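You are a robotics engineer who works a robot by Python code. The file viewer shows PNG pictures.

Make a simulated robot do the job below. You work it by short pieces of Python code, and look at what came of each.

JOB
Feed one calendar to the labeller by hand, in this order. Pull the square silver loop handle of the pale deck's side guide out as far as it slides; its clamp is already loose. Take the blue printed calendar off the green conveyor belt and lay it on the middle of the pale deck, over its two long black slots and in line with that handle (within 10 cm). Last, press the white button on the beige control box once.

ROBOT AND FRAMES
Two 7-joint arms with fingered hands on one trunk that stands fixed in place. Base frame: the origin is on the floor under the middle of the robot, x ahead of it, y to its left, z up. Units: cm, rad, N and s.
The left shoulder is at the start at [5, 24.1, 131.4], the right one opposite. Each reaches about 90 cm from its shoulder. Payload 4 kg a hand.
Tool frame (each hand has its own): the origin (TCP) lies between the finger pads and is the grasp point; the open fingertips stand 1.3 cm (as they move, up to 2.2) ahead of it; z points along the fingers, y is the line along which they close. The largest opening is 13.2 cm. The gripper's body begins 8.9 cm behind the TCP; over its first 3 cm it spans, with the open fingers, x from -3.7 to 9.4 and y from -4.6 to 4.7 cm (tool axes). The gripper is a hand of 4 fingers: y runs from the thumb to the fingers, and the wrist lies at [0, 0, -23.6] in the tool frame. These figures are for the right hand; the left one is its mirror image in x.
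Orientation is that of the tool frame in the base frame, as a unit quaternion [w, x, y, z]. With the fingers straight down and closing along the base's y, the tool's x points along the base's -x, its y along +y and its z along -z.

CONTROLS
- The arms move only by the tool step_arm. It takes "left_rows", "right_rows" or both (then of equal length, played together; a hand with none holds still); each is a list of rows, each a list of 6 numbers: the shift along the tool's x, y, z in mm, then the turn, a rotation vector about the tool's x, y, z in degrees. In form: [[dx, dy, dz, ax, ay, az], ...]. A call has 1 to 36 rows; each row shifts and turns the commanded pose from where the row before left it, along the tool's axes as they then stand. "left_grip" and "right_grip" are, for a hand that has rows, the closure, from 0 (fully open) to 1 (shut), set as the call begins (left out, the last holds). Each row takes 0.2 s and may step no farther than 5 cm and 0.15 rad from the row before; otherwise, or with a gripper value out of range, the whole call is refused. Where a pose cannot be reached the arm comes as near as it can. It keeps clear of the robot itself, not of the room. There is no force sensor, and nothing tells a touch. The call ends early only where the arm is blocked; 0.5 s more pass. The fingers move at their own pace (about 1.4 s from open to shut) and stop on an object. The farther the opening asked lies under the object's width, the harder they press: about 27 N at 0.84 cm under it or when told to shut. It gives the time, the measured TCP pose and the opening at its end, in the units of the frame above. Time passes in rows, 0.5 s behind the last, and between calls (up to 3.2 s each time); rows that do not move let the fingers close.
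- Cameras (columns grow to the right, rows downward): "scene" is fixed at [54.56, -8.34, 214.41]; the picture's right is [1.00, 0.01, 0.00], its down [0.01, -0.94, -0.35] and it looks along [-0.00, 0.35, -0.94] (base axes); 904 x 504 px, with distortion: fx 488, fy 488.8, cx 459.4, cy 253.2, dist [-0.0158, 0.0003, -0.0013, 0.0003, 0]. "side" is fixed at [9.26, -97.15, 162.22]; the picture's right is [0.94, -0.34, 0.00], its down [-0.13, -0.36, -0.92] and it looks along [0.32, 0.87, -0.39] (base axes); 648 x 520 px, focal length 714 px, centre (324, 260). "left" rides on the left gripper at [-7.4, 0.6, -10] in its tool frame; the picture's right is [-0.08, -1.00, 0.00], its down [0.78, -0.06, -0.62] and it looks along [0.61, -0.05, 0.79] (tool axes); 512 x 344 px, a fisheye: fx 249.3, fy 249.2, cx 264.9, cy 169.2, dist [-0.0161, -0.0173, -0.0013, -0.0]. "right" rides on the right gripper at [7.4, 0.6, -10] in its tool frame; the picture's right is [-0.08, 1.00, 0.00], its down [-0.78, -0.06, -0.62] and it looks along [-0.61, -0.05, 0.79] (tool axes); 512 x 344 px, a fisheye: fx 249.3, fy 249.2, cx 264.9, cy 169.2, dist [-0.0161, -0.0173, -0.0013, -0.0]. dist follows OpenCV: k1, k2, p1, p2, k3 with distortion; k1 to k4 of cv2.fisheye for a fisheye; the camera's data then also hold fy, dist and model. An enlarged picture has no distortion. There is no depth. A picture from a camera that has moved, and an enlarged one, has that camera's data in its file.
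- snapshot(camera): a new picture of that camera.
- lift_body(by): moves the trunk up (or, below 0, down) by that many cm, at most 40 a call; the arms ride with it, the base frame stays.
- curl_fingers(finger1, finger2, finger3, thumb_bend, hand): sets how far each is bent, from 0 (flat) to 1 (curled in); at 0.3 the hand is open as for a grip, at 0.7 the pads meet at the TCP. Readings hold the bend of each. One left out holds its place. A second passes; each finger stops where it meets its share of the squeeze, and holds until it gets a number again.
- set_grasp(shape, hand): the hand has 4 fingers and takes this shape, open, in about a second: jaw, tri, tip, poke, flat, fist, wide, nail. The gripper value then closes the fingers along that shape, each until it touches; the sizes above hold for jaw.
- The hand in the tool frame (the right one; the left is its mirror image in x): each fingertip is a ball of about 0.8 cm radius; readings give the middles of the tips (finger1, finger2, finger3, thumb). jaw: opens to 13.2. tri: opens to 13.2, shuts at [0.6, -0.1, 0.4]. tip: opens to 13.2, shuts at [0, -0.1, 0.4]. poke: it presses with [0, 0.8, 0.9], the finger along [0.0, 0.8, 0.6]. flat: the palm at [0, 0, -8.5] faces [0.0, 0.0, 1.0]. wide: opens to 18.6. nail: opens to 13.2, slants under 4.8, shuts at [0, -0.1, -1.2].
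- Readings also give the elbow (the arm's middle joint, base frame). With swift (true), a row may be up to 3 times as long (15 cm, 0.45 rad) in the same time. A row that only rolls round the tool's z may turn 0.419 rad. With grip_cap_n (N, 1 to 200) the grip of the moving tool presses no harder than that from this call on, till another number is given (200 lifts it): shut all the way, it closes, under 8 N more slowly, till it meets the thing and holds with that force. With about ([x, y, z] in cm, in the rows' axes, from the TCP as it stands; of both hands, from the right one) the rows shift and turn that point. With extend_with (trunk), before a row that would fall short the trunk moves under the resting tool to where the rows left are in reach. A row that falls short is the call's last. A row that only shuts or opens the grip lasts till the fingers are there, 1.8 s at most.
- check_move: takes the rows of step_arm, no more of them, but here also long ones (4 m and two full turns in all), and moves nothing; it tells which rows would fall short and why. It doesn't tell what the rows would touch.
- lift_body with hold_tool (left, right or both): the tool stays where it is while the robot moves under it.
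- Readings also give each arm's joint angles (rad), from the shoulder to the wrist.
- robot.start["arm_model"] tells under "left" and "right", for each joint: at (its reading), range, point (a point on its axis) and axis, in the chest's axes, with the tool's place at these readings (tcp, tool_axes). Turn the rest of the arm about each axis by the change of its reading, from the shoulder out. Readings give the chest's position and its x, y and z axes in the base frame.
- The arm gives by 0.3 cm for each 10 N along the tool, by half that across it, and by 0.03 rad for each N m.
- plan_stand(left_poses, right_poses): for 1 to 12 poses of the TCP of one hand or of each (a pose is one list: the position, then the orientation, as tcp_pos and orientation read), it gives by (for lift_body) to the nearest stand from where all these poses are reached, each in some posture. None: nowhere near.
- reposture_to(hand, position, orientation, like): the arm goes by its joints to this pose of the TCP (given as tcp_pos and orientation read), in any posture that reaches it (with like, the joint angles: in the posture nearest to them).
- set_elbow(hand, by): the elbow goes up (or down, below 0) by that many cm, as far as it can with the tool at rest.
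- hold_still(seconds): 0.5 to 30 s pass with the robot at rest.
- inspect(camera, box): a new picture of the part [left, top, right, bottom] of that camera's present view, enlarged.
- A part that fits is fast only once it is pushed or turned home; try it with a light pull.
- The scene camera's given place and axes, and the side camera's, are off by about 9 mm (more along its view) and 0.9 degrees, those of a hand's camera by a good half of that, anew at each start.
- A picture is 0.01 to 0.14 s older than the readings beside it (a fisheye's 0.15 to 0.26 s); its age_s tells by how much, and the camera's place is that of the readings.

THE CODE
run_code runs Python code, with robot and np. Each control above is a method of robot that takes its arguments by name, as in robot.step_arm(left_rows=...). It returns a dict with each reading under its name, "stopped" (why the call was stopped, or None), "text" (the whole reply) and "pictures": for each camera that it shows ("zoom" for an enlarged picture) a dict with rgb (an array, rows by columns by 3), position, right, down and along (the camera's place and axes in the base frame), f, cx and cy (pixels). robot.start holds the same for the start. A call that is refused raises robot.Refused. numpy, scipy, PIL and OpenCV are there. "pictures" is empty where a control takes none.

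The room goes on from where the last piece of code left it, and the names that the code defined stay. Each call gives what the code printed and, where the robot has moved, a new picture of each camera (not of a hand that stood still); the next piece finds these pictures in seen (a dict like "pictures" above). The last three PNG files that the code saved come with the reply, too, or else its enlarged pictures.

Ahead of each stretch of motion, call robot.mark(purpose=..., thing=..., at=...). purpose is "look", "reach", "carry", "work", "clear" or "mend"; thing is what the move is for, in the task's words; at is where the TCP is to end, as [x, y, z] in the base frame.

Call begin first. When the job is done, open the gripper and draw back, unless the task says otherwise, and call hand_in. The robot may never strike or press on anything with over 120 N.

Request:
begin()

```text
The code runs in /workdir/runs/start0.
time_s: 0.0
left_tcp_pos: [47.97, 41.96, 138.16]
left_orientation: [0.0, 0.0, 1.0, 0.0]
left_opening: 13.17
left_shape: jaw
left_bend: [0.3, 0.3, 0.3, 0.3]
left_fingertips: [[-2.32, 7.36, 0.45], [-0.08, 7.36, 0.48], [2.28, 7.44, 0.6], [-0.04, -7.6, 0.4]]
left_joint angles: [2.669, -0.103, -0.744, 1.339, 0.386, -1.508, 0.885]
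left_elbow: [22.54, 22.96, 160.76]
right_tcp_pos: [45.57, -6.31, 132.75]
right_orientation: [0.0, 0.001, 1.0, 0.001]
right_opening: 13.19
right_shape: jaw
right_bend: [0.3, 0.3, 0.3, 0.3]
right_fingertips: [[2.27, 7.38, 0.49], [0.0, 7.41, 0.53], [-2.23, 7.39, 0.51], [0.07, -7.53, 0.38]]
right_joint angles: [2.562, 0.26, 0.949, 1.58, -0.616, -1.419, -0.649]
right_elbow: [24.92, -30.41, 158.58]
trunk travel left (down, up): [-32.5, 2.6]
chest position: [3.03, 0.06, 131.44]
chest axes: [[1.0, 0.0002, -0.0005], [-0.0002, 1.0, 0.0], [0.0005, 0.0, 1.0]]
at 0 s; pictures: scene, right, left, side
```

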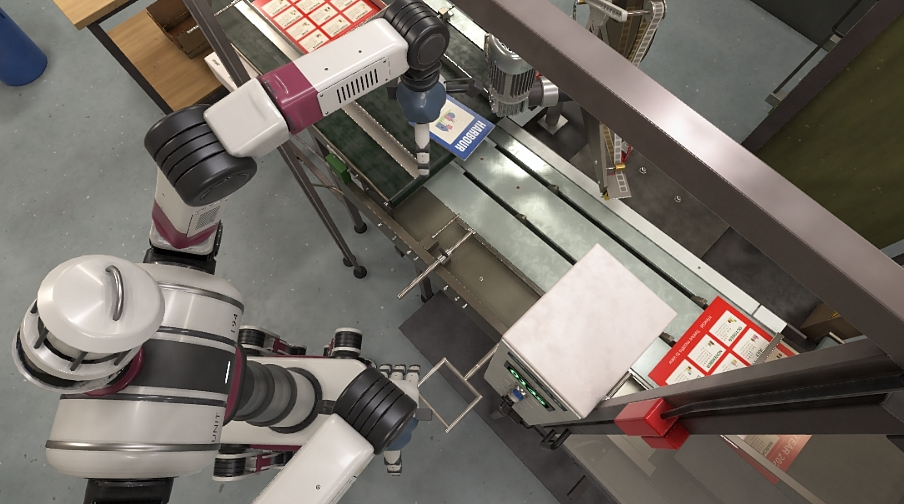

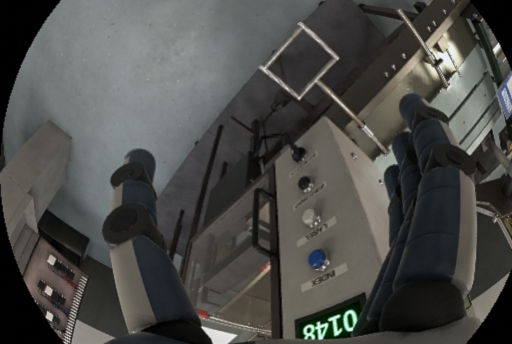

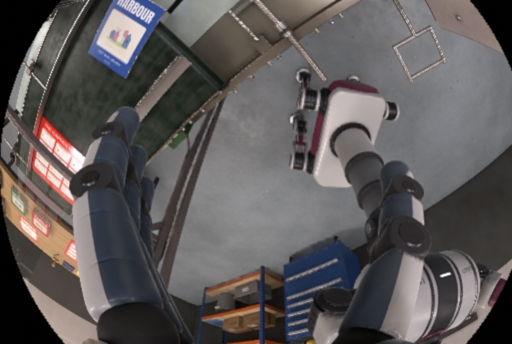

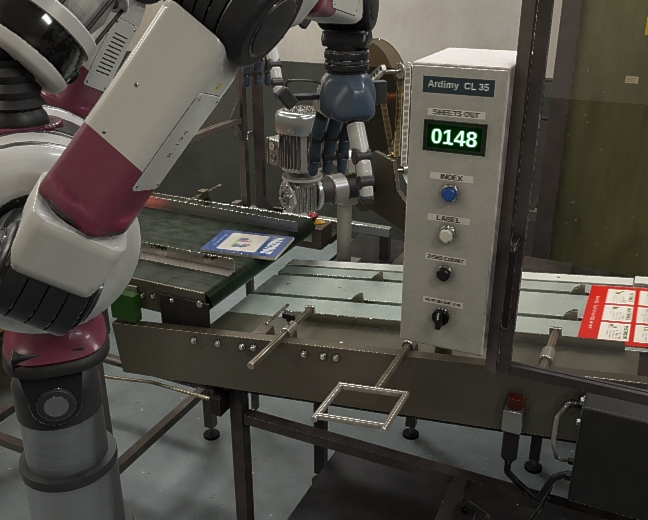

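```python
import numpy as np, cv2
from PIL import Image
print(robot.start.keys())
for k,v in robot.start['pictures'].items():
    print(k,{a:(b if a!='rgb' else b.shape) for a,b in v.items()})
print(robot.start['arm_model'])
Z={}
Z['s1']=robot.inspect(camera='scene',box=[380,300,560,450])
Z['s2']=robot.inspect(camera='scene',box=[380,70,560,220])
Z['s3']=robot.inspect(camera='scene',box=[370,130,730,400])
print(Z['s1']['text'])
print({a:(b if a!='rgb' else b.shape) for a,b in Z['s1']['pictures']['zoom'].items()})
```

```text
dict_keys(['stopped', 'text', 'time_s', 'left_tcp_pos', 'left_orientation', 'left_opening', 'left_shape', 'left_bend', 'left_fingertips', 'left_joint angles', 'left_elbow', 'right_tcp_pos', 'right_orientation', 'right_opening', 'right_shape', 'right_bend', 'right_fingertips', 'right_joint angles', 'right_elbow', 'trunk travel left (down, up)', 'chest position', 'chest axes', 'pictures', 'arm_model'])
scene {'position': array([ 54.56,  -8.34, 214.41]), 'right': array([1.   , 0.008, 0.   ]), 'down': array([ 0.0075, -0.9383, -0.3456]), 'along': array([-0.0028,  0.3456, -0.9384]), 'f': 488.0, 'cx': 459.4, 'cy': 253.2, 'fy': 488.8, 'dist': array([-0.0158,  0.0003, -0.0013,  0.0003,  0.    ]), 'model': 'radial', 'age_s': 0.117, 'rgb': (504, 904, 3)}
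right {'position': array([ 38.12,  -5.72, 142.8 ]), 'right': array([0.0763, 0.9971, 0.    ]), 'down': array([ 0.7848, -0.0601,  0.6168]), 'along': array([ 0.6151, -0.0471, -0.787 ]), 'f': 249.3, 'cx': 264.9, 'cy': 169.2, 'fy': 249.2, 'dist': array([-0.0161, -0.0173, -0.0013, -0.    ]), 'model': 'fisheye', 'age_s': 0.199, 'rgb': (344, 512, 3)}
left {'position': array([ 55.36,  42.46, 148.38]), 'right': array([ 8.000e-02, -9.968e-01, -3.000e-04]), 'down': array([-0.7856, -0.0633,  0.6155]), 'along': array([-0.6136, -0.049 , -0.7881]), 'f': 249.3, 'cx': 264.9, 'cy': 169.2, 'fy': 249.2, 'dist': array([-0.0161, -0.0173, -0.0013, -0.    ]), 'model': 'fisheye', 'age_s': 0.24, 'rgb': (344, 512, 3)}
side {'position': array([  9.26, -97.15, 162.22]), 'right': array([ 0.9392, -0.3433,  0.    ]), 'down': array([-0.1328, -0.3632, -0.9222]), 'along': array([ 0.3166,  0.8661, -0.3867]), 'f': 714.3, 'cx': 324.0, 'cy': 260.0, 'age_s': 0.136, 'rgb': (520, 648, 3)}
{'left': {'at': [2.66861, -0.10263, -0.74438, 1.33867, 0.38642, -1.50814, 0.88488], 'range': [[-1.15192, 2.96706], [-0.40143, 2.56563], [-2.56563, 2.56563], [0.03491, 2.51327], [-2.86234, 2.86234], [-2.00713, 2.00713], [-3.00197, 3.00197]], 'point': [[2.0, 17.02, 0.0], [2.0, 24.12, 0.0], [6.67, 23.06, 9.12], [19.64, 22.65, 29.56], [28.33, 28.28, 31.74], [44.97, 41.9, 30.4], [44.97, 41.9, 24.9]], 'axis': [[0.0, -1.0, 0.0], [-0.8902, 0.0, 0.4555], [-0.4531, 0.1025, -0.8855], [-0.5687, 0.7317, 0.3757], [-0.7723, -0.6322, 0.0621], [0.6335, -0.7738, 0.0004], [-0.0007, -0.0001, 1.0]], 'slides': [False, False, False, False, False, False, False], 'tcp': [44.98, 41.9, 6.77], 'tool_axes': [[-1.0, -0.0002, -0.0007], [-0.0002, 1.0, 0.0001], [0.0007, 0.0001, -1.0]]}, 'right': {'at': [2.56162, 0.2604, 0.94876, 1.58005, -0.6161, -1.41808, -0.64874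], 'range': [[-1.15192, 2.96706], [-0.40143, 2.56563], [-2.56563, 2.56563], [0.03491, 2.51327], [-2.86234, 2.86234], [-2.00713, 2.00713], [-3.00197, 3.00197]], 'point': [[2.0, -17.02, 0.0], [2.0, -24.12, 0.0], [7.45, -26.77, 8.32], [22.0, -30.57, 27.3], [29.69, -23.35, 28.22], [42.55, -6.38, 24.95], [42.55, -6.38, 19.45]], 'axis': [[0.0, -1.0, 0.0], [0.8365, 0.0, -0.548], [0.5295, -0.2575, 0.8083], [-0.5976, 0.5631, 0.5708], [0.5972, 0.7876, -0.1517], [0.7969, -0.6042, 0.0004], [0.0005, 0.0, -1.0]], 'slides': [False, False, False, False, False, False, False], 'tcp': [42.56, -6.38, 1.31], 'tool_axes': [[-1.0, -0.0001, -0.0005], [-0.0001, 1.0, 0.0], [0.0005, 0.0, -1.0]]}}
3.36 times; it has an f, cx and cy of its own
{'position': array([ 54.56,  -8.34, 214.41]), 'right': array([1.   , 0.008, 0.   ]), 'down': array([ 0.0075, -0.9383, -0.3456]), 'along': array([-0.0028,  0.3456, -0.9384]), 'f': 1640.3, 'cx': 416.2, 'cy': -157.3, 'age_s': 0.117, 'rgb': (506, 904, 3)}
at 0 s; pictures: 002_zoom.png, 003_zoom.png, 004_zoom.png
```

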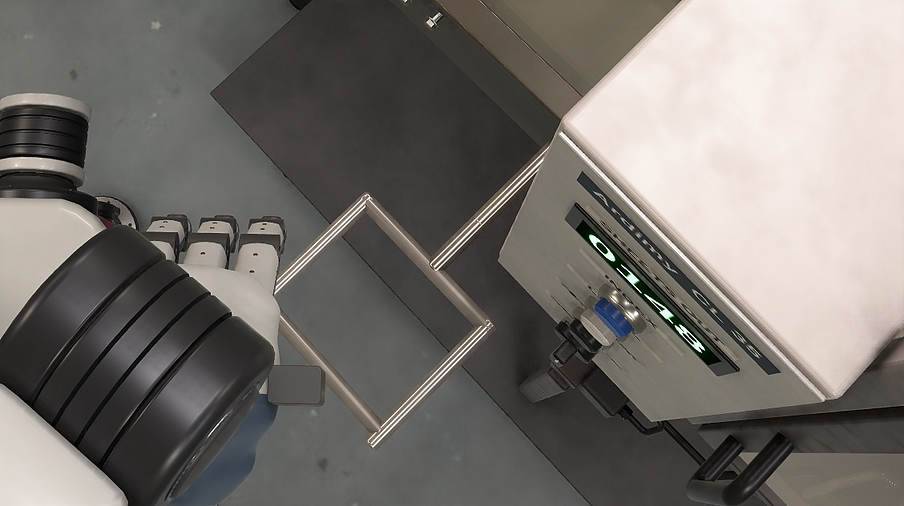

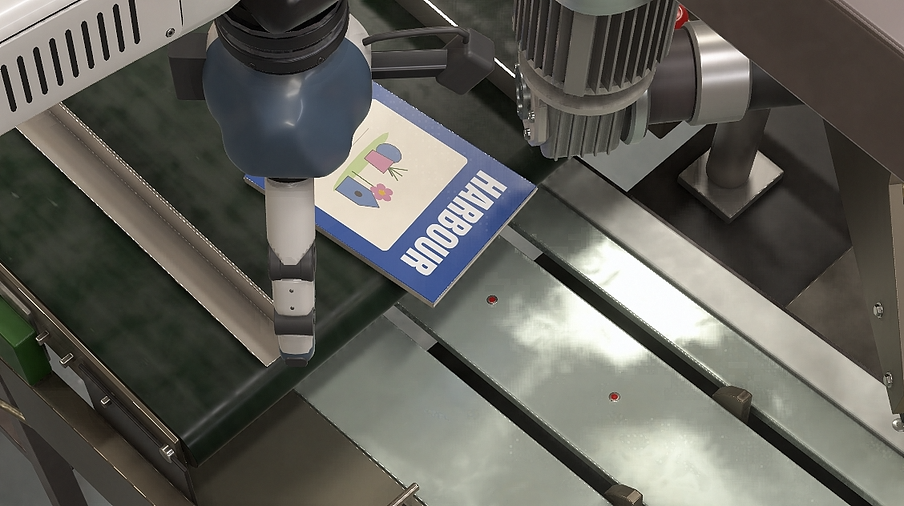

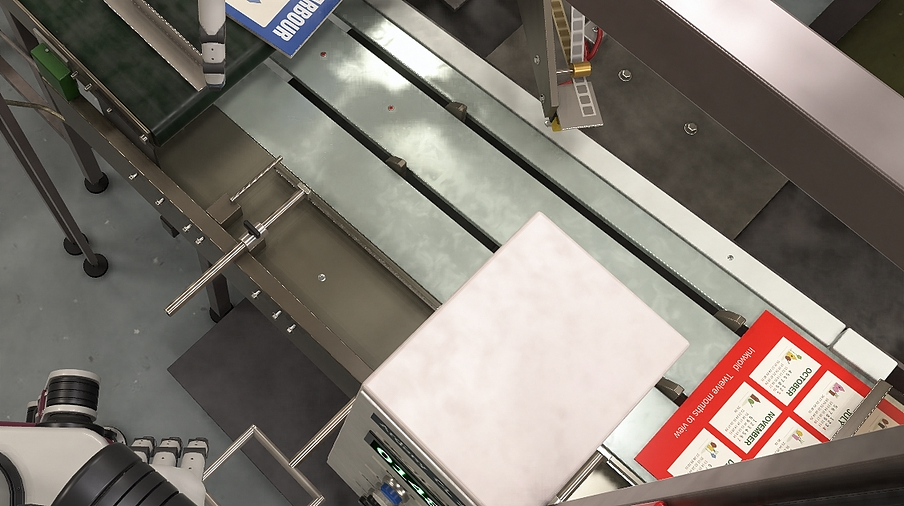

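```python
Z['d1']=robot.inspect(camera='side',box=[290,300,470,445])
Z['d2']=robot.inspect(camera='side',box=[170,190,350,335])
Z['d3']=robot.inspect(camera='side',box=[370,160,560,360])
```

```text
at 0 s; pictures: 005_zoom.png, 006_zoom.png, 007_zoom.png
```

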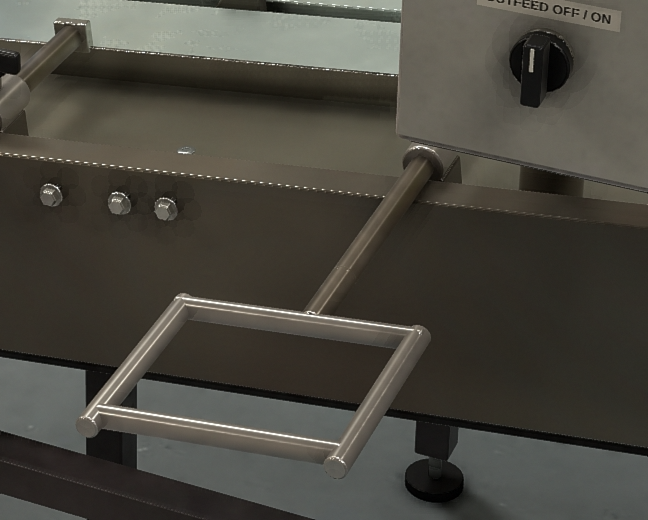

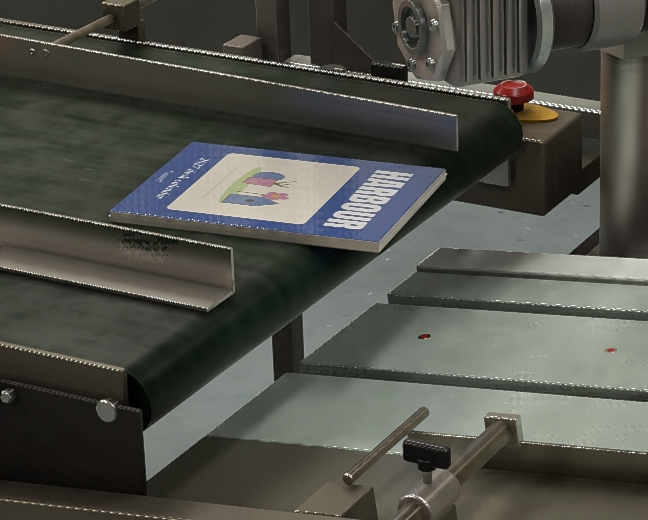

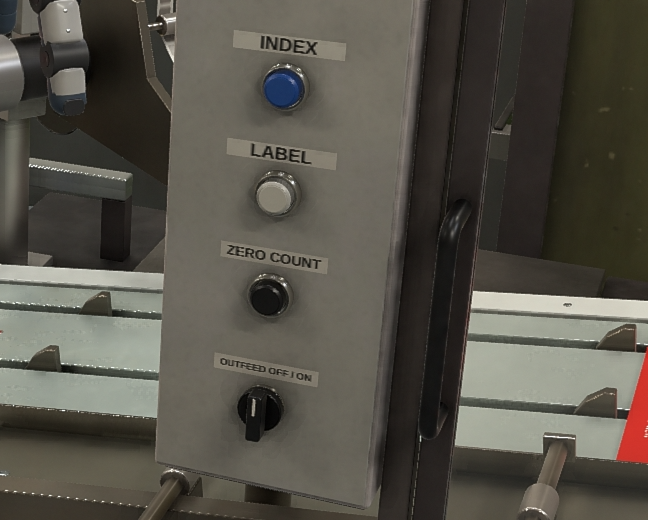

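```python
Z['r1']=robot.inspect(camera='right',box=[240,0,420,170])
Z['r2']=robot.inspect(camera='right',box=[240,130,400,300])
Z['l1']=robot.inspect(camera='left',box=[60,0,240,130])
for k in ['r1','r2','l1']: print({a:(b if a!='rgb' else b.shape) for a,b in Z[k]['pictures']['zoom'].items()})
```

```text
{'position': array([ 38.12,  -5.72, 142.8 ]), 'right': array([0.0763, 0.9971, 0.    ]), 'down': array([ 0.7848, -0.0601,  0.6168]), 'along': array([ 0.6151, -0.0471, -0.787 ]), 'f': 481.2, 'cx': 58.3, 'cy': 502.4, 'age_s': 0.199, 'rgb': (512, 512, 3)}
{'position': array([ 38.12,  -5.72, 142.8 ]), 'right': array([0.0763, 0.9971, 0.    ]), 'down': array([ 0.7848, -0.0601,  0.6168]), 'along': array([ 0.6151, -0.0471, -0.787 ]), 'f': 603.8, 'cx': 80.7, 'cy': 107.2, 'age_s': 0.199, 'rgb': (512, 512, 3)}
{'position': array([ 55.36,  42.46, 148.38]), 'right': array([ 8.000e-02, -9.968e-01, -3.000e-04]), 'down': array([-0.7856, -0.0633,  0.6155]), 'along': array([-0.6136, -0.049 , -0.7881]), 'f': 250.6, 'cx': 537.2, 'cy': 537.2, 'age_s': 0.24, 'rgb': (512, 512, 3)}
at 0 s; pictures: 008_zoom.png, 009_zoom.png, 010_zoom.png
```

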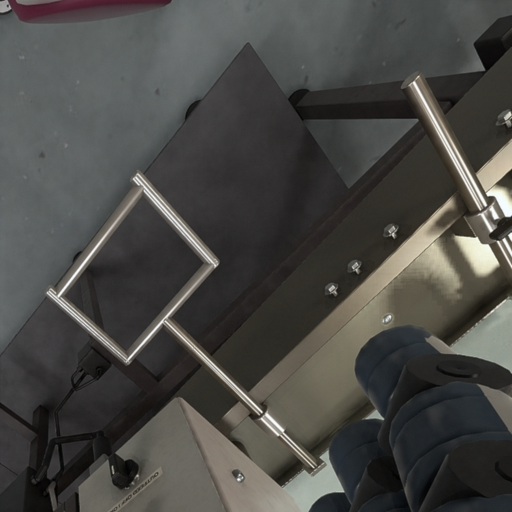

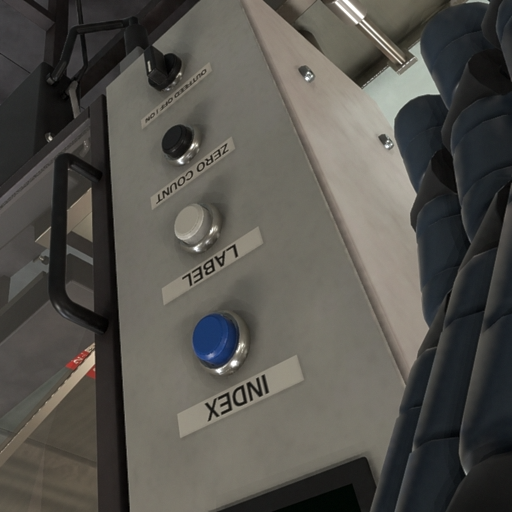

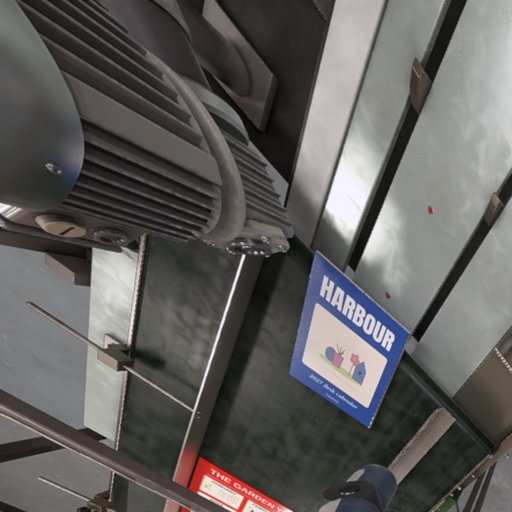

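```python
from scipy.spatial.transform import Rotation as Rot
from scipy.optimize import least_squares
np.set_printoptions(precision=2,suppress=True,linewidth=160)
C={k:v['pictures']['zoom'] for k,v in Z.items()}
for k,v in robot.start['pictures'].items(): C[k]=v
def camR(c):
    M=np.array([c['right'],c['down'],c['along']]).T
    u,s,vt=np.linalg.svd(M); return u@vt
def norm_pt(c,uv):
    K=np.array([[c['f'],0,c['cx']],[0,c.get('fy',c['f']),c['cy']],[0,0,1.]])
    p=np.array(uv,float).reshape(1,1,2)
    if c.get('model')=='fisheye': q=cv2.fisheye.undistortPoints(p,K,np.array(c['dist'],float))
    elif c.get('model')=='radial': q=cv2.undistortPoints(p,K,np.array(c['dist'],float))
    else: q=(p-[c['cx'],c['cy']])/c['f']
    return q.ravel()
def ray(c,uv):
    q=norm_pt(c,uv); d=camR(c)@np.array([q[0],q[1],1]); return np.array(c['position'],float),d/np.linalg.norm(d)
def proj(c,P):
    p=camR(c).T@(np.array(P,float)-c['position'])
    K=np.array([[c['f'],0,c['cx']],[0,c.get('fy',c['f']),c['cy']],[0,0,1.]])
    if c.get('model')=='fisheye': return cv2.fisheye.projectPoints(p.reshape(1,1,3),np.zeros(3),np.zeros(3),K,np.array(c['dist'],float))[0].ravel()
    if c.get('model')=='radial': return cv2.projectPoints(p.reshape(1,1,3),np.zeros(3),np.zeros(3),K,np.array(c['dist'],float))[0].ravel()
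    return p[:2]/p[2]*c['f']+[c['cx'],c['cy']]
def tri(obs,CC=None):
    CC=CC or C
    A=np.zeros((3,3));b=np.zeros(3);rs=[]
    for k,uv in obs:
        o,d=ray(CC[k],uv);M=np.eye(3)-np.outer(d,d);A+=M;b+=M@o;rs.append((o,M))
    P=np.linalg.solve(A,b)
    return P,np.array([np.linalg.norm(M@(P-o)) for o,M in rs])
def onz(c,uv,z):
    o,d=ray(c,uv);return o+d*(z-o[2])/d[2]
OBS={
'hA':[('d1',(88,425)),('r1',(137,177))],
'hB':[('s1',(366,198)),('d1',(183,300)),('r1',(215,263))],
'hC':[('s1',(490,325)),('d1',(421,334)),('r1',(128,362))],
'hD':[('s1',(373,443)),('d1',(336,467)),('r1',(50,293))],
'c1':[('s2',(434,303)),('d2',(380,242)),('l1',(411,333))],
'c2':[('s2',(537,187)),('d2',(446,170)),('l1',(316,251))],
'c3':[('s2',(245,177)),('d2',(110,211)),('l1',(369,428))],
'c4':[('d2',(192,142)),('l1',(290,373))],
'red1':[('s2',(492,299)),('d2',(424,337)),('l1',(388,295))],
'red2':[('s2',(614,397)),('d2',(611,350)),('l1',(430,210))],
'white':[('d3',(273,196)),('r2',(191,222))],
'blue':[('d3',(282,88)),('r2',(213,338))],
'black':[('d3',(265,297)),('r2',(177,139))],
'rod2end':[('s3',(169,312)),('side',(251,365)),('r1',(410,81))],
'boxBL':[('s1',(499,260)),('d3',(156,461)),('r1',(180,398))],
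'bolt1':[('d1',(50,195)),('r1',(391,231)),('s3',(254,296))],
'bolt3':[('d1',(165,209)),('r1',(332,290)),('s3',(290,330))],
'boltw':[('d1',(186,151)),('r1',(388,318)),('s3',(322,278))],
}
for k,o in OBS.items():
    P,r=tri(o);print(k,P,r)
```

```text
hA [42.9   1.18 88.73] [0.45 0.45]
hB [50.78  9.17 89.27] [0.15 0.62 0.48]
hC [60.02  0.15 90.58] [0.23 0.63 0.55]
hD [51.81 -7.96 90.32] [0.36 0.5  0.37]
c1 [55.16 64.51 92.74] [0.48 0.14 0.48]
c2 [63.92 76.44 92.63] [0.52 0.1  0.6 ]
c3 [38.53 76.97 92.71] [0.57 0.13 0.46]
c4 [47.05 87.79 93.09] [0.07 0.07]
red1 [60.58 72.11 81.14] [0.44 0.1  0.48]
red2 [71.43 61.34 82.9 ] [0.27 0.25 0.51]
white [ 64.91  -1.55 120.46] [0.55 0.55]
blue [ 65.18  -1.45 127.42] [0.54 0.54]
black [ 64.77  -1.52 113.58] [0.57 0.57]
rod2end [37.94 25.7  86.54] [0.32 0.45 0.58]
boxBL [60.18  3.95 99.95] [0.34 0.56 0.66]
bolt1 [50.18 28.9  84.8 ] [0.51 0.54 0.13]
bolt3 [55.5  23.71 85.64] [0.5  0.54 0.04]
boltw [60.06 32.16 84.  ] [0.6  0.84 0.25]
at 0 s; pictures: none, as the robot has not moved
```

```python
Z['l2']=robot.inspect(camera='left',box=[360,0,480,100])
Z['l3']=robot.inspect(camera='left',box=[215,0,345,100])
Z['s4']=robot.inspect(camera='scene',box=[385,195,535,320])
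for k in Z: C[k]=Z[k]['pictures']['zoom']
```

```text
at 0 s; pictures: 011_zoom.png, 012_zoom.png, 013_zoom.png
```

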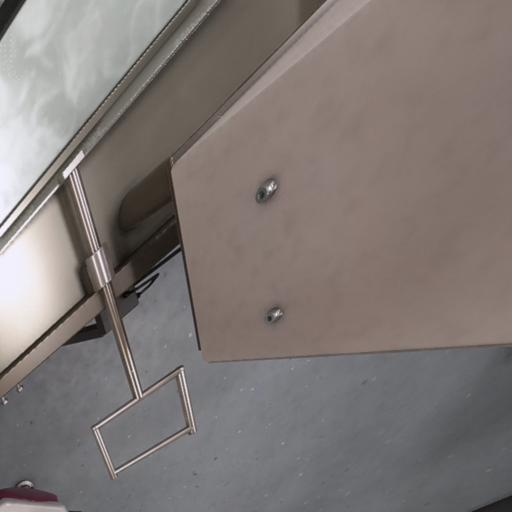

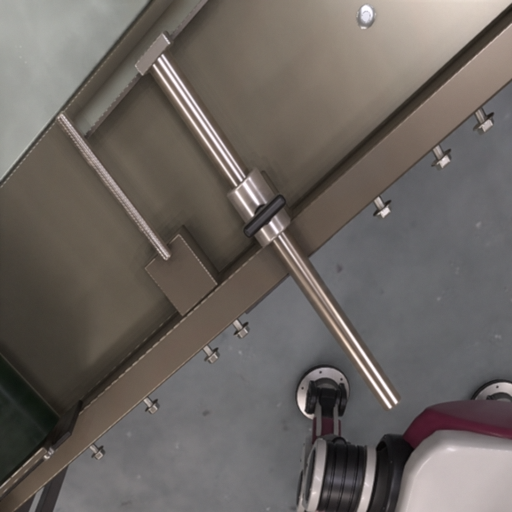

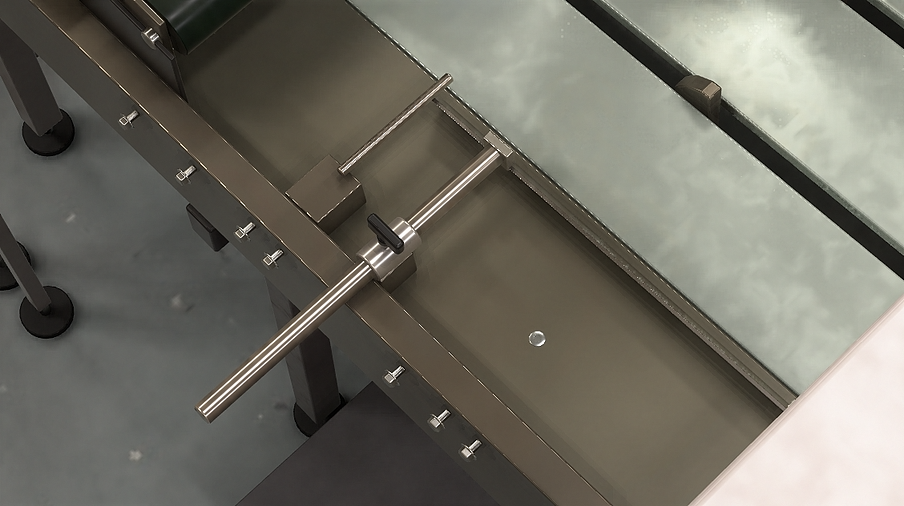

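```python
Z['d4']=robot.inspect(camera='side',box=[240,40,420,230])
Z['d5']=robot.inspect(camera='side',box=[235,250,415,385])
Z['r3']=robot.inspect(camera='right',box=[380,0,512,150])
for k in Z: C[k]=Z[k]['pictures']['zoom']
```

```text
at 0 s; pictures: 014_zoom.png, 015_zoom.png, 016_zoom.png
```

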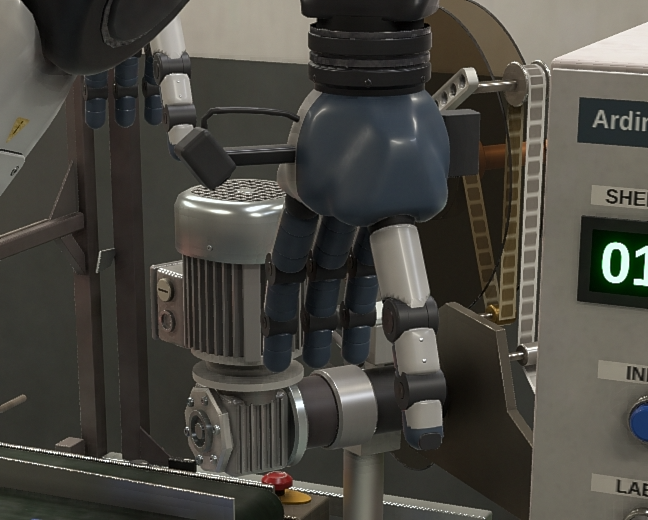

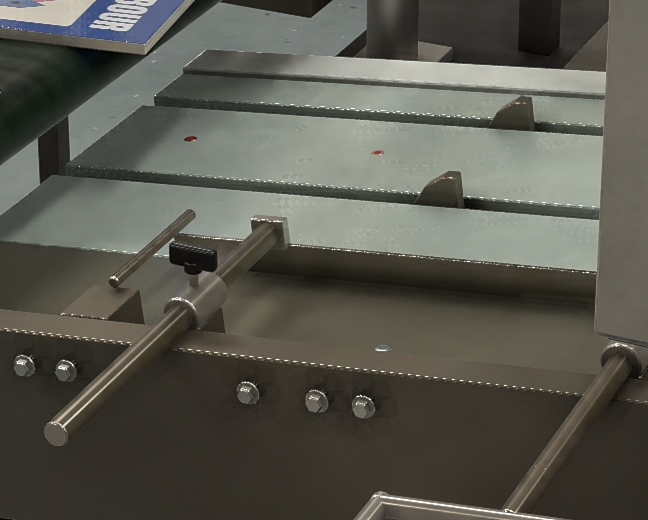

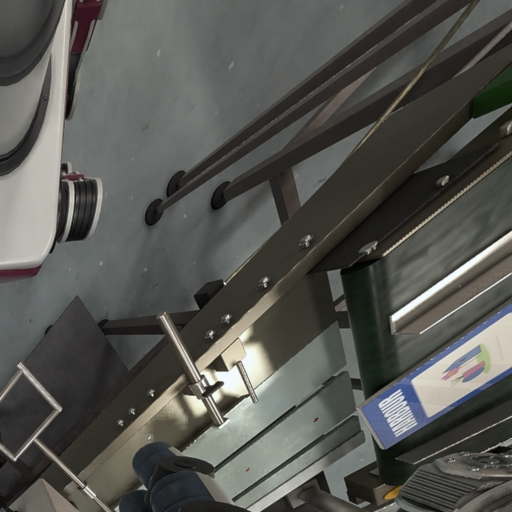

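```python
OBS['hA']+=[('l2',(114,477))]
OBS['hB']+=[('l2',(94,428))]
OBS['hC']+=[('l2',(182,368))]
OBS['hD']+=[('l2',(193,432))]
OBS['rod2end']=[('s4',(204,414)),('d5',(56,433)),('r1',(410,81)),('l3',(392,405))]
OBS['bolt1']=[('d5',(247,393)),('r1',(391,231)),('s4',(390,378)),('l3',(384,213))]
OBS['bolt2']=[('d5',(316,402)),('r1',(354,267)),('s4',(435,423)),('l3',(444,162))]
OBS['bolt3']=[('d5',(363,408)),('r1',(332,290)),('s4',(466,452)),('l3',(486,126))]
OBS['bolt0']=[('d5',(65,371)),('s4',(268,261)),('l3',(242,333)),('r3',(211,334))]
OBS['bolt00']=[('d5',(24,366)),('s4',(239,233)),('l3',(212,358)),('r3',(225,319))]
OBS['boltw']=[('d5',(383,348)),('r1',(388,318)),('s4',(537,338)),('l3',(366,14))]
OBS['thin1']=[('d5',(191,213)),('s4',(450,77)),('l3',(62,117)),('r3',(255,401))]
OBS['thin0']=[('d5',(114,282)),('s4',(342,170)),('l3',(167,256)),('r3',(240,364))]
OBS['knob']=[('d5',(193,250)),('s4',(385,231)),('l3',(265,216))]
OBS['c1']+=[('r3',(360,404))]
OBS['c2']+=[('r3',(383,449))]
OBS['boxBL']+=[('l2',(207,360))]
OBS['lug1']=[('d5',(456,172)),('s4',(710,90))]
OBS['hJ']=[('s1',(435,266)),('r1',(165,320)),('l2',(138,397))]
OBS['gblock']=[('r1',(318,467)),('l2',(72,166))]
OBS['gblock2']=[('s4',(499,146)),('d5',(269,218)),('l3',(154,54))]
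OBS['boxTL']=[('s1',(562,123)),('d4',(552,66))]
base={'s':'scene','d':'side','r':'right','l':'left'}
def fam(k): return k if k in base.values() else base[k[0]]
fams=['scene','side','right','left']
# known points: fingertips
def qR(q): return Rot.from_quat([q[1],q[2],q[3],q[0]]).as_matrix()
S=robot.start
tipsR=[np.array(S['right_tcp_pos'])+qR(S['right_orientation'])@np.array(t) for t in S['right_fingertips']]
tipsL=[np.array(S['left_tcp_pos'])+qR(S['left_orientation'])@np.array(t) for t in S['left_fingertips']]
for t in tipsR+tipsL: print(t,proj(C['d4'],t),proj(C['s2'],t),proj(C['s1'],t))
```

```text
[ 43.31   1.08 132.27] [275.98 373.14] [ 187.21 1017.56] [188.24 240.07]
[ 45.58   1.1  132.23] [314.56 369.8 ] [ 233.85 1017.51] [234.67 240.01]
[ 47.81   1.08 132.25] [352.28 365.75] [ 279.49 1018.34] [280.1  240.85]
[ 45.48 -13.84 132.35] [418.95 447.48] [ 216.23 1352.09] [217.13 573.09]
[ 50.29  49.32 137.71] [153.77 130.23] [347.95 123.1 ] [ 348.26 -650.37]
[ 48.05  49.32 137.68] [125.38 132.29] [307.84 123.17] [ 308.32 -650.3 ]
[ 45.69  49.4  137.56] [ 94.96 135.5 ] [265.8  123.04] [ 266.47 -650.43]
[ 48.01  34.36 137.76] [181.4  164.59] [298.25 359.46] [ 298.78 -415.08]
at 0 s; pictures: none, as the robot has not moved
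```

```python
KNOWN=[(tipsR[0],'d4',(278,357),3),(tipsR[1],'d4',(317,353),3),(tipsR[2],'d4',(356,350),3),(tipsR[3],'d4',(424,434),4),
(tipsL[2],'d4',(95,116),3),(tipsL[1],'d4',(126,114),3),(tipsL[0],'d4',(154,113),3),(tipsL[3],'s2',(296,347),6)]
def corr(c,k,x):
    # x: 3 rot (rad, camera frame), 3 trans (camera frame)
    R=camR(c);R2=R@Rot.from_rotvec(x[:3]).as_matrix()
    c2=dict(c);c2['position']=np.array(c['position'])+R@x[3:];c2['right'],c2['down'],c2['along']=R2.T
    return c2
def bundle(OBS,LEVEL,VERT,KNOWN):
    names=list(OBS);P0=np.array([tri(OBS[n])[0] for n in names])
    def res(x):
        X={f:x[6*i:6*i+6] for i,f in enumerate(fams)};P=dict(zip(names,x[24:].reshape(-1,3)))
        CC={k:corr(C[k],k,X[fam(k)]) for k in C}
        r=[]
        for n in names:
            for k,uv in OBS[n]: r+=list((proj(CC[k],P[n])-uv)/2.0)
        for p,k,uv,s in KNOWN: r+=list((proj(CC[k],p)-uv)/s)
        for f in fams:
            sa,st=(np.radians(.55),.55) if f in('scene','side') else (np.radians(.35),.3)
            r+=list(X[f][:3]/sa)+list(X[f][3:]/st)
        for g in LEVEL:
            z=np.array([P[n][2] for n in g]);r+=list((z-z.mean())/.1)
        for g in VERT:
            z=np.array([P[n][:2] for n in g]);r+=list(((z-z.mean(0))/.1).ravel())
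        return np.array(r)
    s=least_squares(res,np.r_[np.zeros(24),P0.ravel()],loss='soft_l1')
    X={f:s.x[6*i:6*i+6] for i,f in enumerate(fams)}
    return X,dict(zip(names,s.x[24:].reshape(-1,3))),s
LEVEL=[['hA','hB','hC','hD','hJ'],['red1','red2'],['bolt1','bolt2','bolt3','bolt0','bolt00'],['thin0','thin1']]
VERT=[['white','blue','black'],['boxBL','boxTL']]
X,P,s=bundle(OBS,LEVEL,VERT,KNOWN)
for f in fams: print(f,np.degrees(X[f][:3]),X[f][3:])
CC={k:corr(C[k],k,X[fam(k)]) for k in C}
for n in P: print(n,P[n],[ (k,np.round(proj(CC[k],P[n])-uv,1).tolist()) for k,uv in OBS[n]])
for p,k,uv,s_ in KNOWN: print(proj(CC[k],p)-uv)
```

```text
scene [ 0.16 -0.13 -0.7 ] [0.25 0.6  0.75]
side [-0.47 -0.12  0.4 ] [-0.02 -0.03  0.28]
right [ 0.   -0.27  0.46] [-0.38  0.08  0.08]
left [ 0.03 -0.37 -0.22] [-0.12 -0.43  0.18]
hA [42.69  0.78 88.22] [('d1', [-0.7, -4.8]), ('r1', [-2.5, 0.6]), ('l2', [3.1, 2.2])]
hB [50.9   9.16 88.33] [('s1', [-0.5, 0.9]), ('d1', [-0.7, -4.3]), ('r1', [-0.0, 1.3]), ('l2', [2.9, 1.1])]
hC [60.33  0.24 88.89] [('s1', [0.6, -0.8]), ('d1', [0.8, 7.1]), ('r1', [0.7, -0.6]), ('l2', [-3.0, 0.2])]
hD [51.95 -7.98 88.88] [('s1', [-0.3, -1.5]), ('d1', [1.8, 4.5]), ('r1', [1.2, -1.5]), ('l2', [-1.3, -0.4])]
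c1 [55.06 65.71 90.71] [('s2', [-0.4, 0.9]), ('d2', [-1.2, -0.2]), ('l1', [-1.3, -0.6]), ('r3', [-0.5, 4.5])]
c2 [63.99 77.87 90.49] [('s2', [0.1, 0.2]), ('d2', [-0.4, 0.3]), ('l1', [0.5, -1.2]), ('r3', [0.9, -0.1])]
c3 [38.18 78.13 90.84] [('s2', [-0.5, -0.1]), ('d2', [0.1, -0.1]), ('l1', [0.2, -1.1])]
c4 [47.02 90.19 90.77] [('d2', [0.0, 0.0]), ('l1', [-0.0, 0.0])]
red1 [60.43 72.85 79.91] [('s2', [-0.9, 0.4]), ('d2', [0.6, -8.8]), ('l1', [0.9, 0.2])]
red2 [71.74 62.88 80.02] [('s2', [1.0, -0.6]), ('d2', [-0.4, 6.8]), ('l1', [-0.6, 0.2])]
white [ 64.71  -2.1  120.  ] [('d3', [0.2, -0.1]), ('r2', [0.3, -0.2])]
blue [ 64.76  -2.11 127.08] [('d3', [-1.0, -0.6]), ('r2', [-0.1, -0.4])]
black [ 64.67  -2.05 113.03] [('d3', [0.7, 0.5]), ('r2', [-0.4, 0.7])]
rod2end [37.83 25.95 85.17] [('s4', [-1.7, -0.1]), ('d5', [0.2, 0.4]), ('r1', [0.9, 0.5]), ('l3', [0.6, -1.1])]
boxBL [60.53  4.05 98.71] [('s1', [1.2, -4.3]), ('d3', [1.5, 0.2]), ('r1', [-1.3, 0.3]), ('l2', [-0.1, 1.1])]
bolt1 [50.23 29.2  83.38] [('d5', [-0.5, -0.2]), ('r1', [-0.3, -0.9]), ('s4', [-0.3, 0.4]), ('l3', [-0.2, -1.5])]
bolt3 [55.59 23.94 84.02] [('d5', [-0.8, 2.1]), ('r1', [-1.2, -1.9]), ('s4', [0.8, 0.7]), ('l3', [-2.6, -1.5])]
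boltw [60.35 32.57 82.57] [('d5', [1.1, -0.0]), ('r1', [-0.5, 1.6]), ('s4', [0.4, -0.3]), ('l3', [-0.6, 2.1])]
bolt2 [53.44 26.02 83.67] [('d5', [-0.5, 2.7]), ('r1', [-0.8, -1.5]), ('s4', [0.6, 0.4]), ('l3', [-2.0, -1.3])]
bolt0 [41.42 37.73 82.97] [('d5', [0.8, -13.1]), ('s4', [-0.2, -0.7]), ('l3', [5.4, 1.6]), ('r3', [1.1, 0.3])]
bolt00 [39.34 39.8  82.81] [('d5', [0.5, -15.5]), ('s4', [1.0, -0.1]), ('l3', [5.9, 2.3]), ('r3', [3.8, -0.5])]
thin1 [53.83 51.54 84.12] [('d5', [-0.1, 0.4]), ('s4', [-1.1, 0.5]), ('l3', [-0.4, -0.8]), ('r3', [0.3, 0.5])]
thin0 [46.39 44.2  84.09] [('d5', [0.2, -1.0]), ('s4', [-0.4, 0.1]), ('l3', [-0.2, -0.1]), ('r3', [-1.6, -1.0])]
knob [49.81 37.91 88.76] [('d5', [0.0, -0.1]), ('s4', [0.3, 0.3]), ('l3', [-0.2, 0.2])]
lug1 [72.69 50.83 84.27] [('d5', [-2.2, -0.1]), ('s4', [1.9, 0.7])]
hJ [56.15  4.33 88.55] [('s1', [-0.7, 0.0]), ('r1', [0.7, 0.6]), ('l2', [1.1, -0.1])]
gblock [77.44 25.72 88.85] [('r1', [-0.2, 0.8]), ('l2', [-0.3, 0.3])]
gblock2 [57.39 45.56 85.94] [('s4', [-0.9, -0.8]), ('d5', [0.6, 0.3]), ('l3', [0.3, -0.2])]
boxTL [ 60.67   4.09 146.48] [('s1', [-0.0, 0.9]), ('d4', [-1.9, -0.3])]
[0.88 0.18]
[0.58 0.53]
[-0.6 -0.8]
[-1.04 -3.19]
[0.43 3.78]
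[-0.07  2.32]
[0.4  1.04]
[3.47 2.09]
at 0 s; pictures: none, as the robot has not moved
```

```python
LEVEL=[['hA','hB'],['hC','hD'],['thin0','thin1'],['c1','c2'],['c3','c4']]
X,P,s=bundle(OBS,LEVEL,VERT,KNOWN)
for f in fams: print(f,np.degrees(X[f][:3]),X[f][3:])
CC={k:corr(C[k],k,X[fam(k)]) for k in C}
for n in P: print(n,P[n],[ (k,np.round(proj(CC[k],P[n])-uv,1).tolist()) for k,uv in OBS[n]])
for p,k,uv,s_ in KNOWN: print(proj(CC[k],p)-uv)
for a,b in [('hA','hB'),('hD','hC'),('hA','hD'),('hB','hC'),('red1','red2'),('bolt00','bolt3'),('rod2end','gblock2'),('hJ','gblock'),('c1','c2'),('c3','c1'),('c4','c2'),('gblock2','gblock')]:
    d=P[b]-P[a];print(a,b,np.linalg.norm(d).round(2),np.degrees(np.arctan2(d[1],d[0])).round(2),np.degrees(np.arcsin(d[2]/np.linalg.norm(d))).round(2))
```

```text
scene [ 0.05  0.05 -0.7 ] [0.04 0.5  0.57]
side [-0.55 -0.03  0.13] [-0.13 -0.19  0.11]
right [-0.17 -0.39  0.37] [-0.41  0.13  0.08]
left [ 0.24 -0.28 -0.04] [-0.18 -0.45  0.17]
hA [42.96  0.85 87.76] [('d1', [-0.6, -0.6]), ('r1', [-0.5, 1.0]), ('l2', [1.2, 0.9])]
hB [51.15  9.16 87.84] [('s1', [0.8, -0.6]), ('d1', [-0.8, 1.5]), ('r1', [0.4, 0.8]), ('l2', [0.9, 0.2])]
hC [60.45 -0.03 89.4 ] [('s1', [-0.0, -0.4]), ('d1', [0.5, 0.9]), ('r1', [0.4, 0.3]), ('l2', [-0.6, 0.7])]
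hD [52.06 -8.28 89.32] [('s1', [-1.3, -0.3]), ('d1', [1.3, -0.7]), ('r1', [0.0, -1.2]), ('l2', [0.8, 0.3])]
c1 [55.29 65.77 90.4 ] [('s2', [-0.4, 0.4]), ('d2', [-1.0, 0.6]), ('l1', [-1.7, -0.4]), ('r3', [-0.5, 4.5])]
c2 [64.22 77.78 90.36] [('s2', [-0.3, 0.2]), ('d2', [0.3, -0.4]), ('l1', [0.7, -0.6]), ('r3', [1.2, 0.1])]
c3 [38.37 78.22 90.45] [('s2', [-0.6, -0.2]), ('d2', [0.2, 0.2]), ('l1', [0.1, -0.9])]
c4 [47.23 90.26 90.44] [('d2', [0.2, -0.2]), ('l1', [-0.0, 0.5])]
red1 [60.83 73.47 78.63] [('s2', [-0.2, 0.0]), ('d2', [0.3, 0.0]), ('l1', [-0.3, 0.2])]
red2 [71.86 62.34 80.67] [('s2', [0.2, -0.6]), ('d2', [0.3, 0.1]), ('l1', [0.5, 0.5])]
white [ 64.77  -2.2  120.12] [('d3', [0.2, -0.1]), ('r2', [0.4, -0.2])]
blue [ 64.81  -2.2  127.2 ] [('d3', [-0.7, -0.4]), ('r2', [-0.2, -0.3])]
black [ 64.75  -2.16 113.15] [('d3', [0.5, 0.4]), ('r2', [-0.2, 0.5])]
rod2end [38.02 25.82 85.02] [('s4', [-1.5, -0.2]), ('d5', [0.2, 0.4]), ('r1', [1.0, 0.4]), ('l3', [0.7, -1.0])]
boxBL [60.65  3.92 98.79] [('s1', [0.7, -5.2]), ('d3', [0.9, -0.0]), ('r1', [-1.0, -0.1]), ('l2', [-0.3, 1.4])]
bolt1 [50.45 29.04 83.31] [('d5', [-0.4, -0.3]), ('r1', [-0.2, -0.9]), ('s4', [-0.3, 0.3]), ('l3', [0.0, -1.2])]
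bolt3 [55.78 23.7  84.21] [('d5', [-0.6, -0.8]), ('r1', [-0.8, -1.5]), ('s4', [0.5, 0.8]), ('l3', [-0.4, -0.6])]
boltw [60.58 32.41 82.51] [('d5', [1.4, 0.0]), ('r1', [-0.4, 1.8]), ('s4', [0.4, -0.4]), ('l3', [-0.6, 2.6])]
bolt2 [53.64 25.79 83.85] [('d5', [-0.3, -0.3]), ('r1', [-0.2, -1.1]), ('s4', [0.3, 0.4]), ('l3', [-0.1, -0.4])]
bolt0 [41.56 37.94 81.73] [('d5', [-1.0, -0.3]), ('s4', [0.3, -0.1]), ('l3', [0.3, -0.7]), ('r3', [-0.9, -0.4])]
bolt00 [39.45 40.1  81.32] [('d5', [-1.7, -0.2]), ('s4', [1.7, 0.8]), ('l3', [0.4, -0.8]), ('r3', [1.1, -1.0])]
thin1 [54.07 51.44 83.95] [('d5', [0.3, 0.5]), ('s4', [-1.0, 0.5]), ('l3', [-0.6, -0.4]), ('r3', [0.4, 0.6])]
thin0 [46.61 44.1  83.91] [('d5', [0.5, -0.9]), ('s4', [-0.3, 0.0]), ('l3', [-0.2, 0.2]), ('r3', [-1.5, -1.0])]
knob [50.02 37.8  88.63] [('d5', [0.3, -0.0]), ('s4', [0.3, 0.2]), ('l3', [-0.3, 0.5])]
lug1 [72.94 50.69 84.21] [('d5', [-1.8, -0.1]), ('s4', [1.6, 0.6])]
hJ [56.38  4.15 88.24] [('s1', [-0.2, 0.1]), ('r1', [0.2, -0.1]), ('l2', [0.1, -0.5])]
gblock [77.69 25.55 88.88] [('r1', [-0.3, 1.1]), ('l2', [-0.4, 0.4])]
gblock2 [57.63 45.44 85.82] [('s4', [-0.8, -0.9]), ('d5', [1.1, 0.3]), ('l3', [0.2, 0.1])]
boxTL [ 60.68   4.01 146.59] [('s1', [-0.1, 0.8]), ('d4', [-0.2, -0.2])]
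[0.66 0.39]
[0.3  0.92]
[-0.92 -0.24]
[-1.61 -1.94]
[0.88 2.24]
[0.37 0.93]
[ 0.84 -0.22]
[2.5  1.24]
hA hB 11.67 45.43 0.36
hD hC 11.76 44.52 0.36
hA hD 12.98 -45.08 6.9
hB hC 13.16 -44.69 6.8
red1 red2 15.81 -45.25 7.42
bolt00 bolt3 23.32 -45.12 7.12
rod2end gblock2 27.75 45.03 1.65
hJ gblock 30.21 45.11 1.21
c1 c2 14.96 53.36 -0.15
c3 c1 21.01 -36.32 -0.15
c4 c2 21.09 -36.3 -0.22
gblock2 gblock 28.42 -44.76 6.18
at 0 s; pictures: none, as the robot has not moved
```

```python
U=np.array([1,-1,0])/2**.5;W=np.array([1,1,0])/2**.5;ZZ=np.array([0,0,1.])
def uw(p): p=np.array(p);return np.array([p@U,p@W,p[2]])
def xyz(u,w,z): return U*u+W*w+ZZ*z
for n in P: print(n,uw(P[n]))
def deckz(u): return 80.65+(u-6.7)*np.tan(np.radians(7.1))
def fix(c,f): return corr(c,None,X[f])
def projN(c,Ps):
    p=(np.asarray(Ps,float)-c['position'])@camR(c)
    K=np.array([[c['f'],0,c['cx']],[0,c.get('fy',c['f']),c['cy']],[0,0,1.]])
    if c.get('model')=='fisheye': return cv2.fisheye.projectPoints(p.reshape(-1,1,3),np.zeros(3),np.zeros(3),K,np.array(c['dist'],float))[0].reshape(-1,2)
    if c.get('model')=='radial': return cv2.projectPoints(p.reshape(-1,1,3),np.zeros(3),np.zeros(3),K,np.array(c['dist'],float))[0].reshape(-1,2)
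    return p[:,:2]/p[:,2:]*c['f']+[c['cx'],c['cy']]
def rect(c,zf,u0,u1,w0,w1,s,name,grid=5):
    us=np.arange(u0,u1,1/s);ws=np.arange(w1,w0,-1/s);uu,ww=np.meshgrid(us,ws)
    Ps=uu[...,None]*U+ww[...,None]*W+(zf(uu)+0*uu)[...,None]*ZZ
    m=projN(c,Ps.reshape(-1,3)).reshape(uu.shape+(2,)).astype(np.float32)
    im=cv2.remap(np.ascontiguousarray(c['rgb']),m[...,0]-.5,m[...,1]-.5,cv2.INTER_LINEAR)
    ov=im.copy()
    for u in range(int(np.ceil(u0/grid))*grid,int(u1),grid):
        cv2.line(ov,(int((u-u0)*s),0),(int((u-u0)*s),im.shape[0]),(255,255,0),1)
    for w in range(int(np.ceil(w0/grid))*grid,int(w1),grid):
        cv2.line(ov,(0,int((w1-w)*s)),(im.shape[1],int((w1-w)*s)),(255,255,0),1)
    im=cv2.addWeighted(im,.75,ov,.25,0)
    for u in range(int(np.ceil(u0/grid))*grid,int(u1),grid): cv2.putText(im,str(u),(int((u-u0)*s)+2,12),0,.4,(255,255,0),1)
    for w in range(int(np.ceil(w0/grid))*grid,int(w1),grid): cv2.putText(im,str(w),(2,int((w1-w)*s)-2),0,.4,(255,255,0),1)
    Image.fromarray(im).save(name)
rect(CC['s3'],deckz,-25,80,50,125,10,'deck.png')
rect(CC['s2'],lambda u:89.6,-40,5,58,110,16,'belt.png')
rect(CC['l1'],lambda u:89.6,-40,5,58,110,16,'belt2.png')
```

```text
hA [29.78 30.98 87.76]
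hB [29.69 42.65 87.84]
hC [42.76 42.72 89.4 ]
hD [42.66 30.96 89.32]
c1 [-7.41 85.61 90.4 ]
c2 [ -9.59 100.41  90.36]
c3 [-28.18  82.44  90.45]
c4 [-30.43  97.22  90.44]
red1 [-8.94 94.96 78.63]
red2 [ 6.73 94.9  80.67]
white [ 47.36  44.25 120.12]
blue [ 47.38  44.27 127.2 ]
black [ 47.31  44.25 113.15]
rod2end [ 8.63 45.14 85.02]
boxBL [40.11 45.66 98.79]
bolt1 [15.14 56.21 83.31]
bolt3 [22.68 56.2  84.21]
boltw [19.92 65.76 82.51]
bolt2 [19.7  56.16 83.85]
bolt0 [ 2.55 56.22 81.73]
bolt00 [-0.46 56.25 81.32]
thin1 [ 1.86 74.61 83.95]
thin0 [ 1.78 64.14 83.91]
knob [ 8.64 62.09 88.63]
lug1 [15.73 87.42 84.21]
hJ [36.93 42.8  88.24]
gblock [36.87 73.   88.88]
gblock2 [ 8.62 72.88 85.82]
boxTL [ 40.08  45.74 146.59]
at 0 s; pictures: deck.png, belt.png, belt2.png
```

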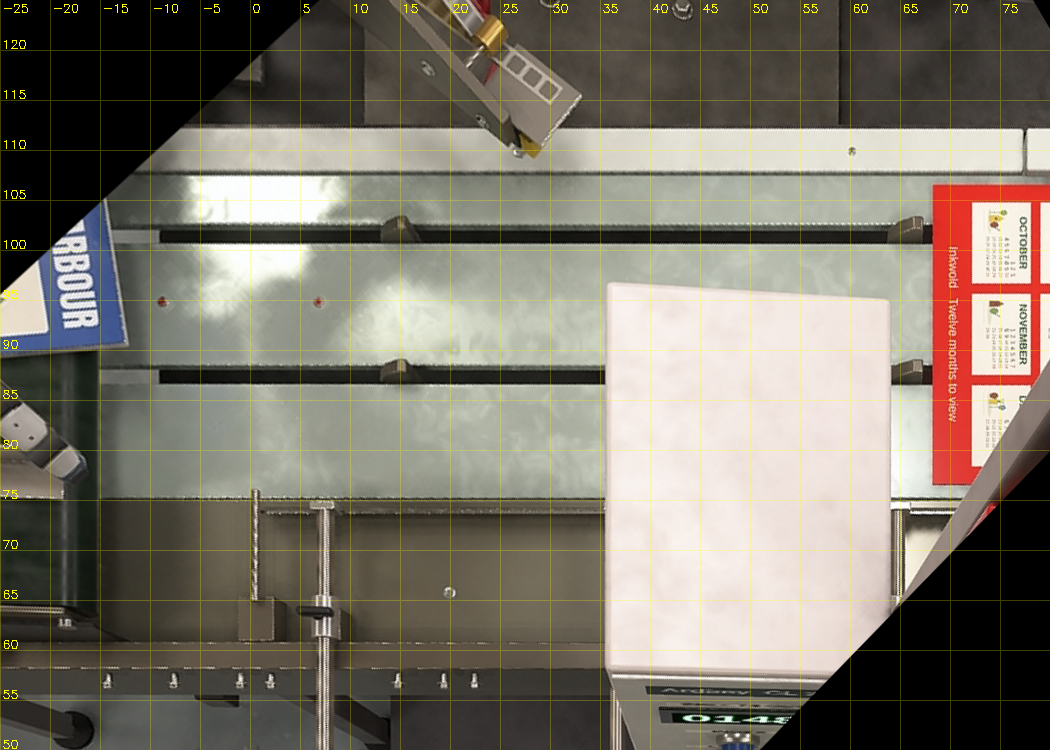

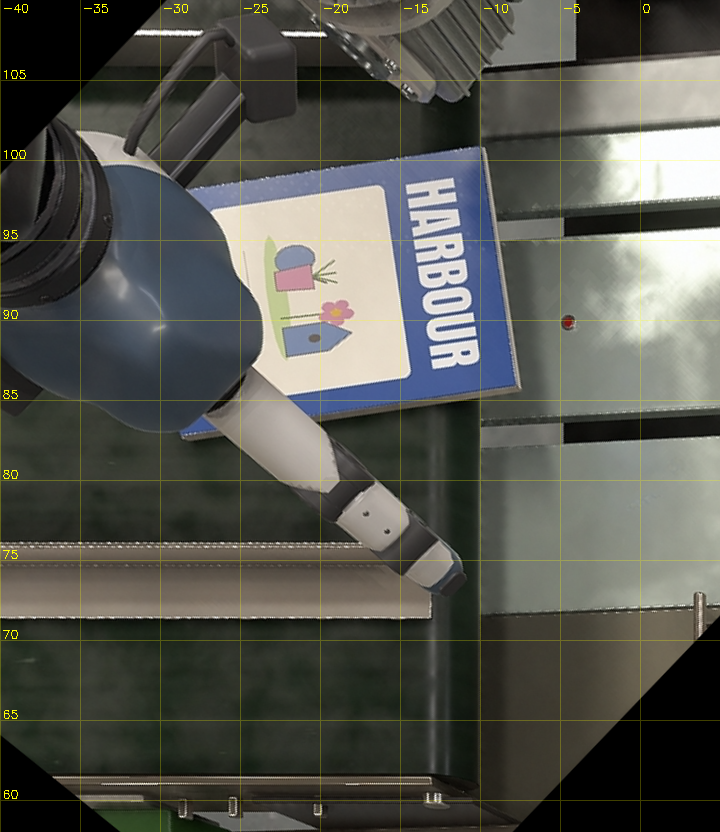

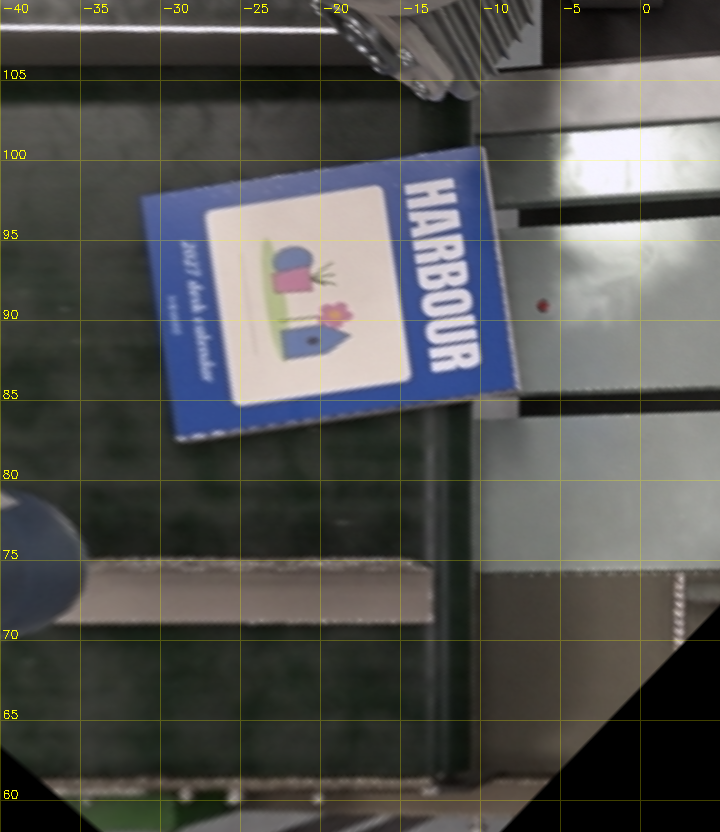

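```python
def zoom(name,cam,box):
    r=robot.inspect(camera=cam,box=box);C[name]=r['pictures']['zoom'];CC[name]=fix(C[name],cam);return CC[name]
zoom('d6','side',[190,220,310,316])
zoom('r4','right',[470,40,512,125])
zoom('l4','left',[130,0,230,100])
def R2q(R):
    q=Rot.from_matrix(R).as_quat();return [q[3],q[0],q[1],q[2]]
def hp(h,p,roll=0):
    # tool z at heading h, pitched down p; tool y up (fingers on top); roll about z
    h,p=np.radians([h,p]);z=np.array([np.cos(h)*np.cos(p),np.sin(h)*np.cos(p),-np.sin(p)])
    y=np.array([np.cos(h)*np.sin(p),np.sin(h)*np.sin(p),np.cos(p)]);x=np.cross(y,z)
    return np.array([x,y,z]).T@Rot.from_euler('z',roll,degrees=True).as_matrix()
def pose(p,R): return [float(a) for a in list(p)+R2q(R)]
for nm,p,R in [('pick100',[55,68,90],hp(100,15)),('pick120',[55,68,90],hp(120,15)),('pick140',[55,68,90],hp(140,15)),('top',[51.3,78,90],hp(53,90)),
   ('pl20',[83.8,39.2,87],hp(0,20)),('pl45',[83.8,39.2,86],hp(0,45)),('pl60',[83.8,39.2,86],hp(0,60)),('pl90',[83.8,39.2,86],hp(0,90)),('plc',[93,41,86],hp(0,90))]:
    r=robot.plan_stand(left_poses=[pose(p,R)]);print(nm,r['text'])
```

```text
pick100 by: -30.0
pick120 by: -30.0
pick140 by: -30.0
top by: None
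pl20 by: -30.0
pl45 by: -30.0
pl60 by: -30.0
pl90 by: None
plc by: None
at 0 s; pictures: scene, side, 017_zoom.png, 018_zoom.png, 019_zoom.png
```

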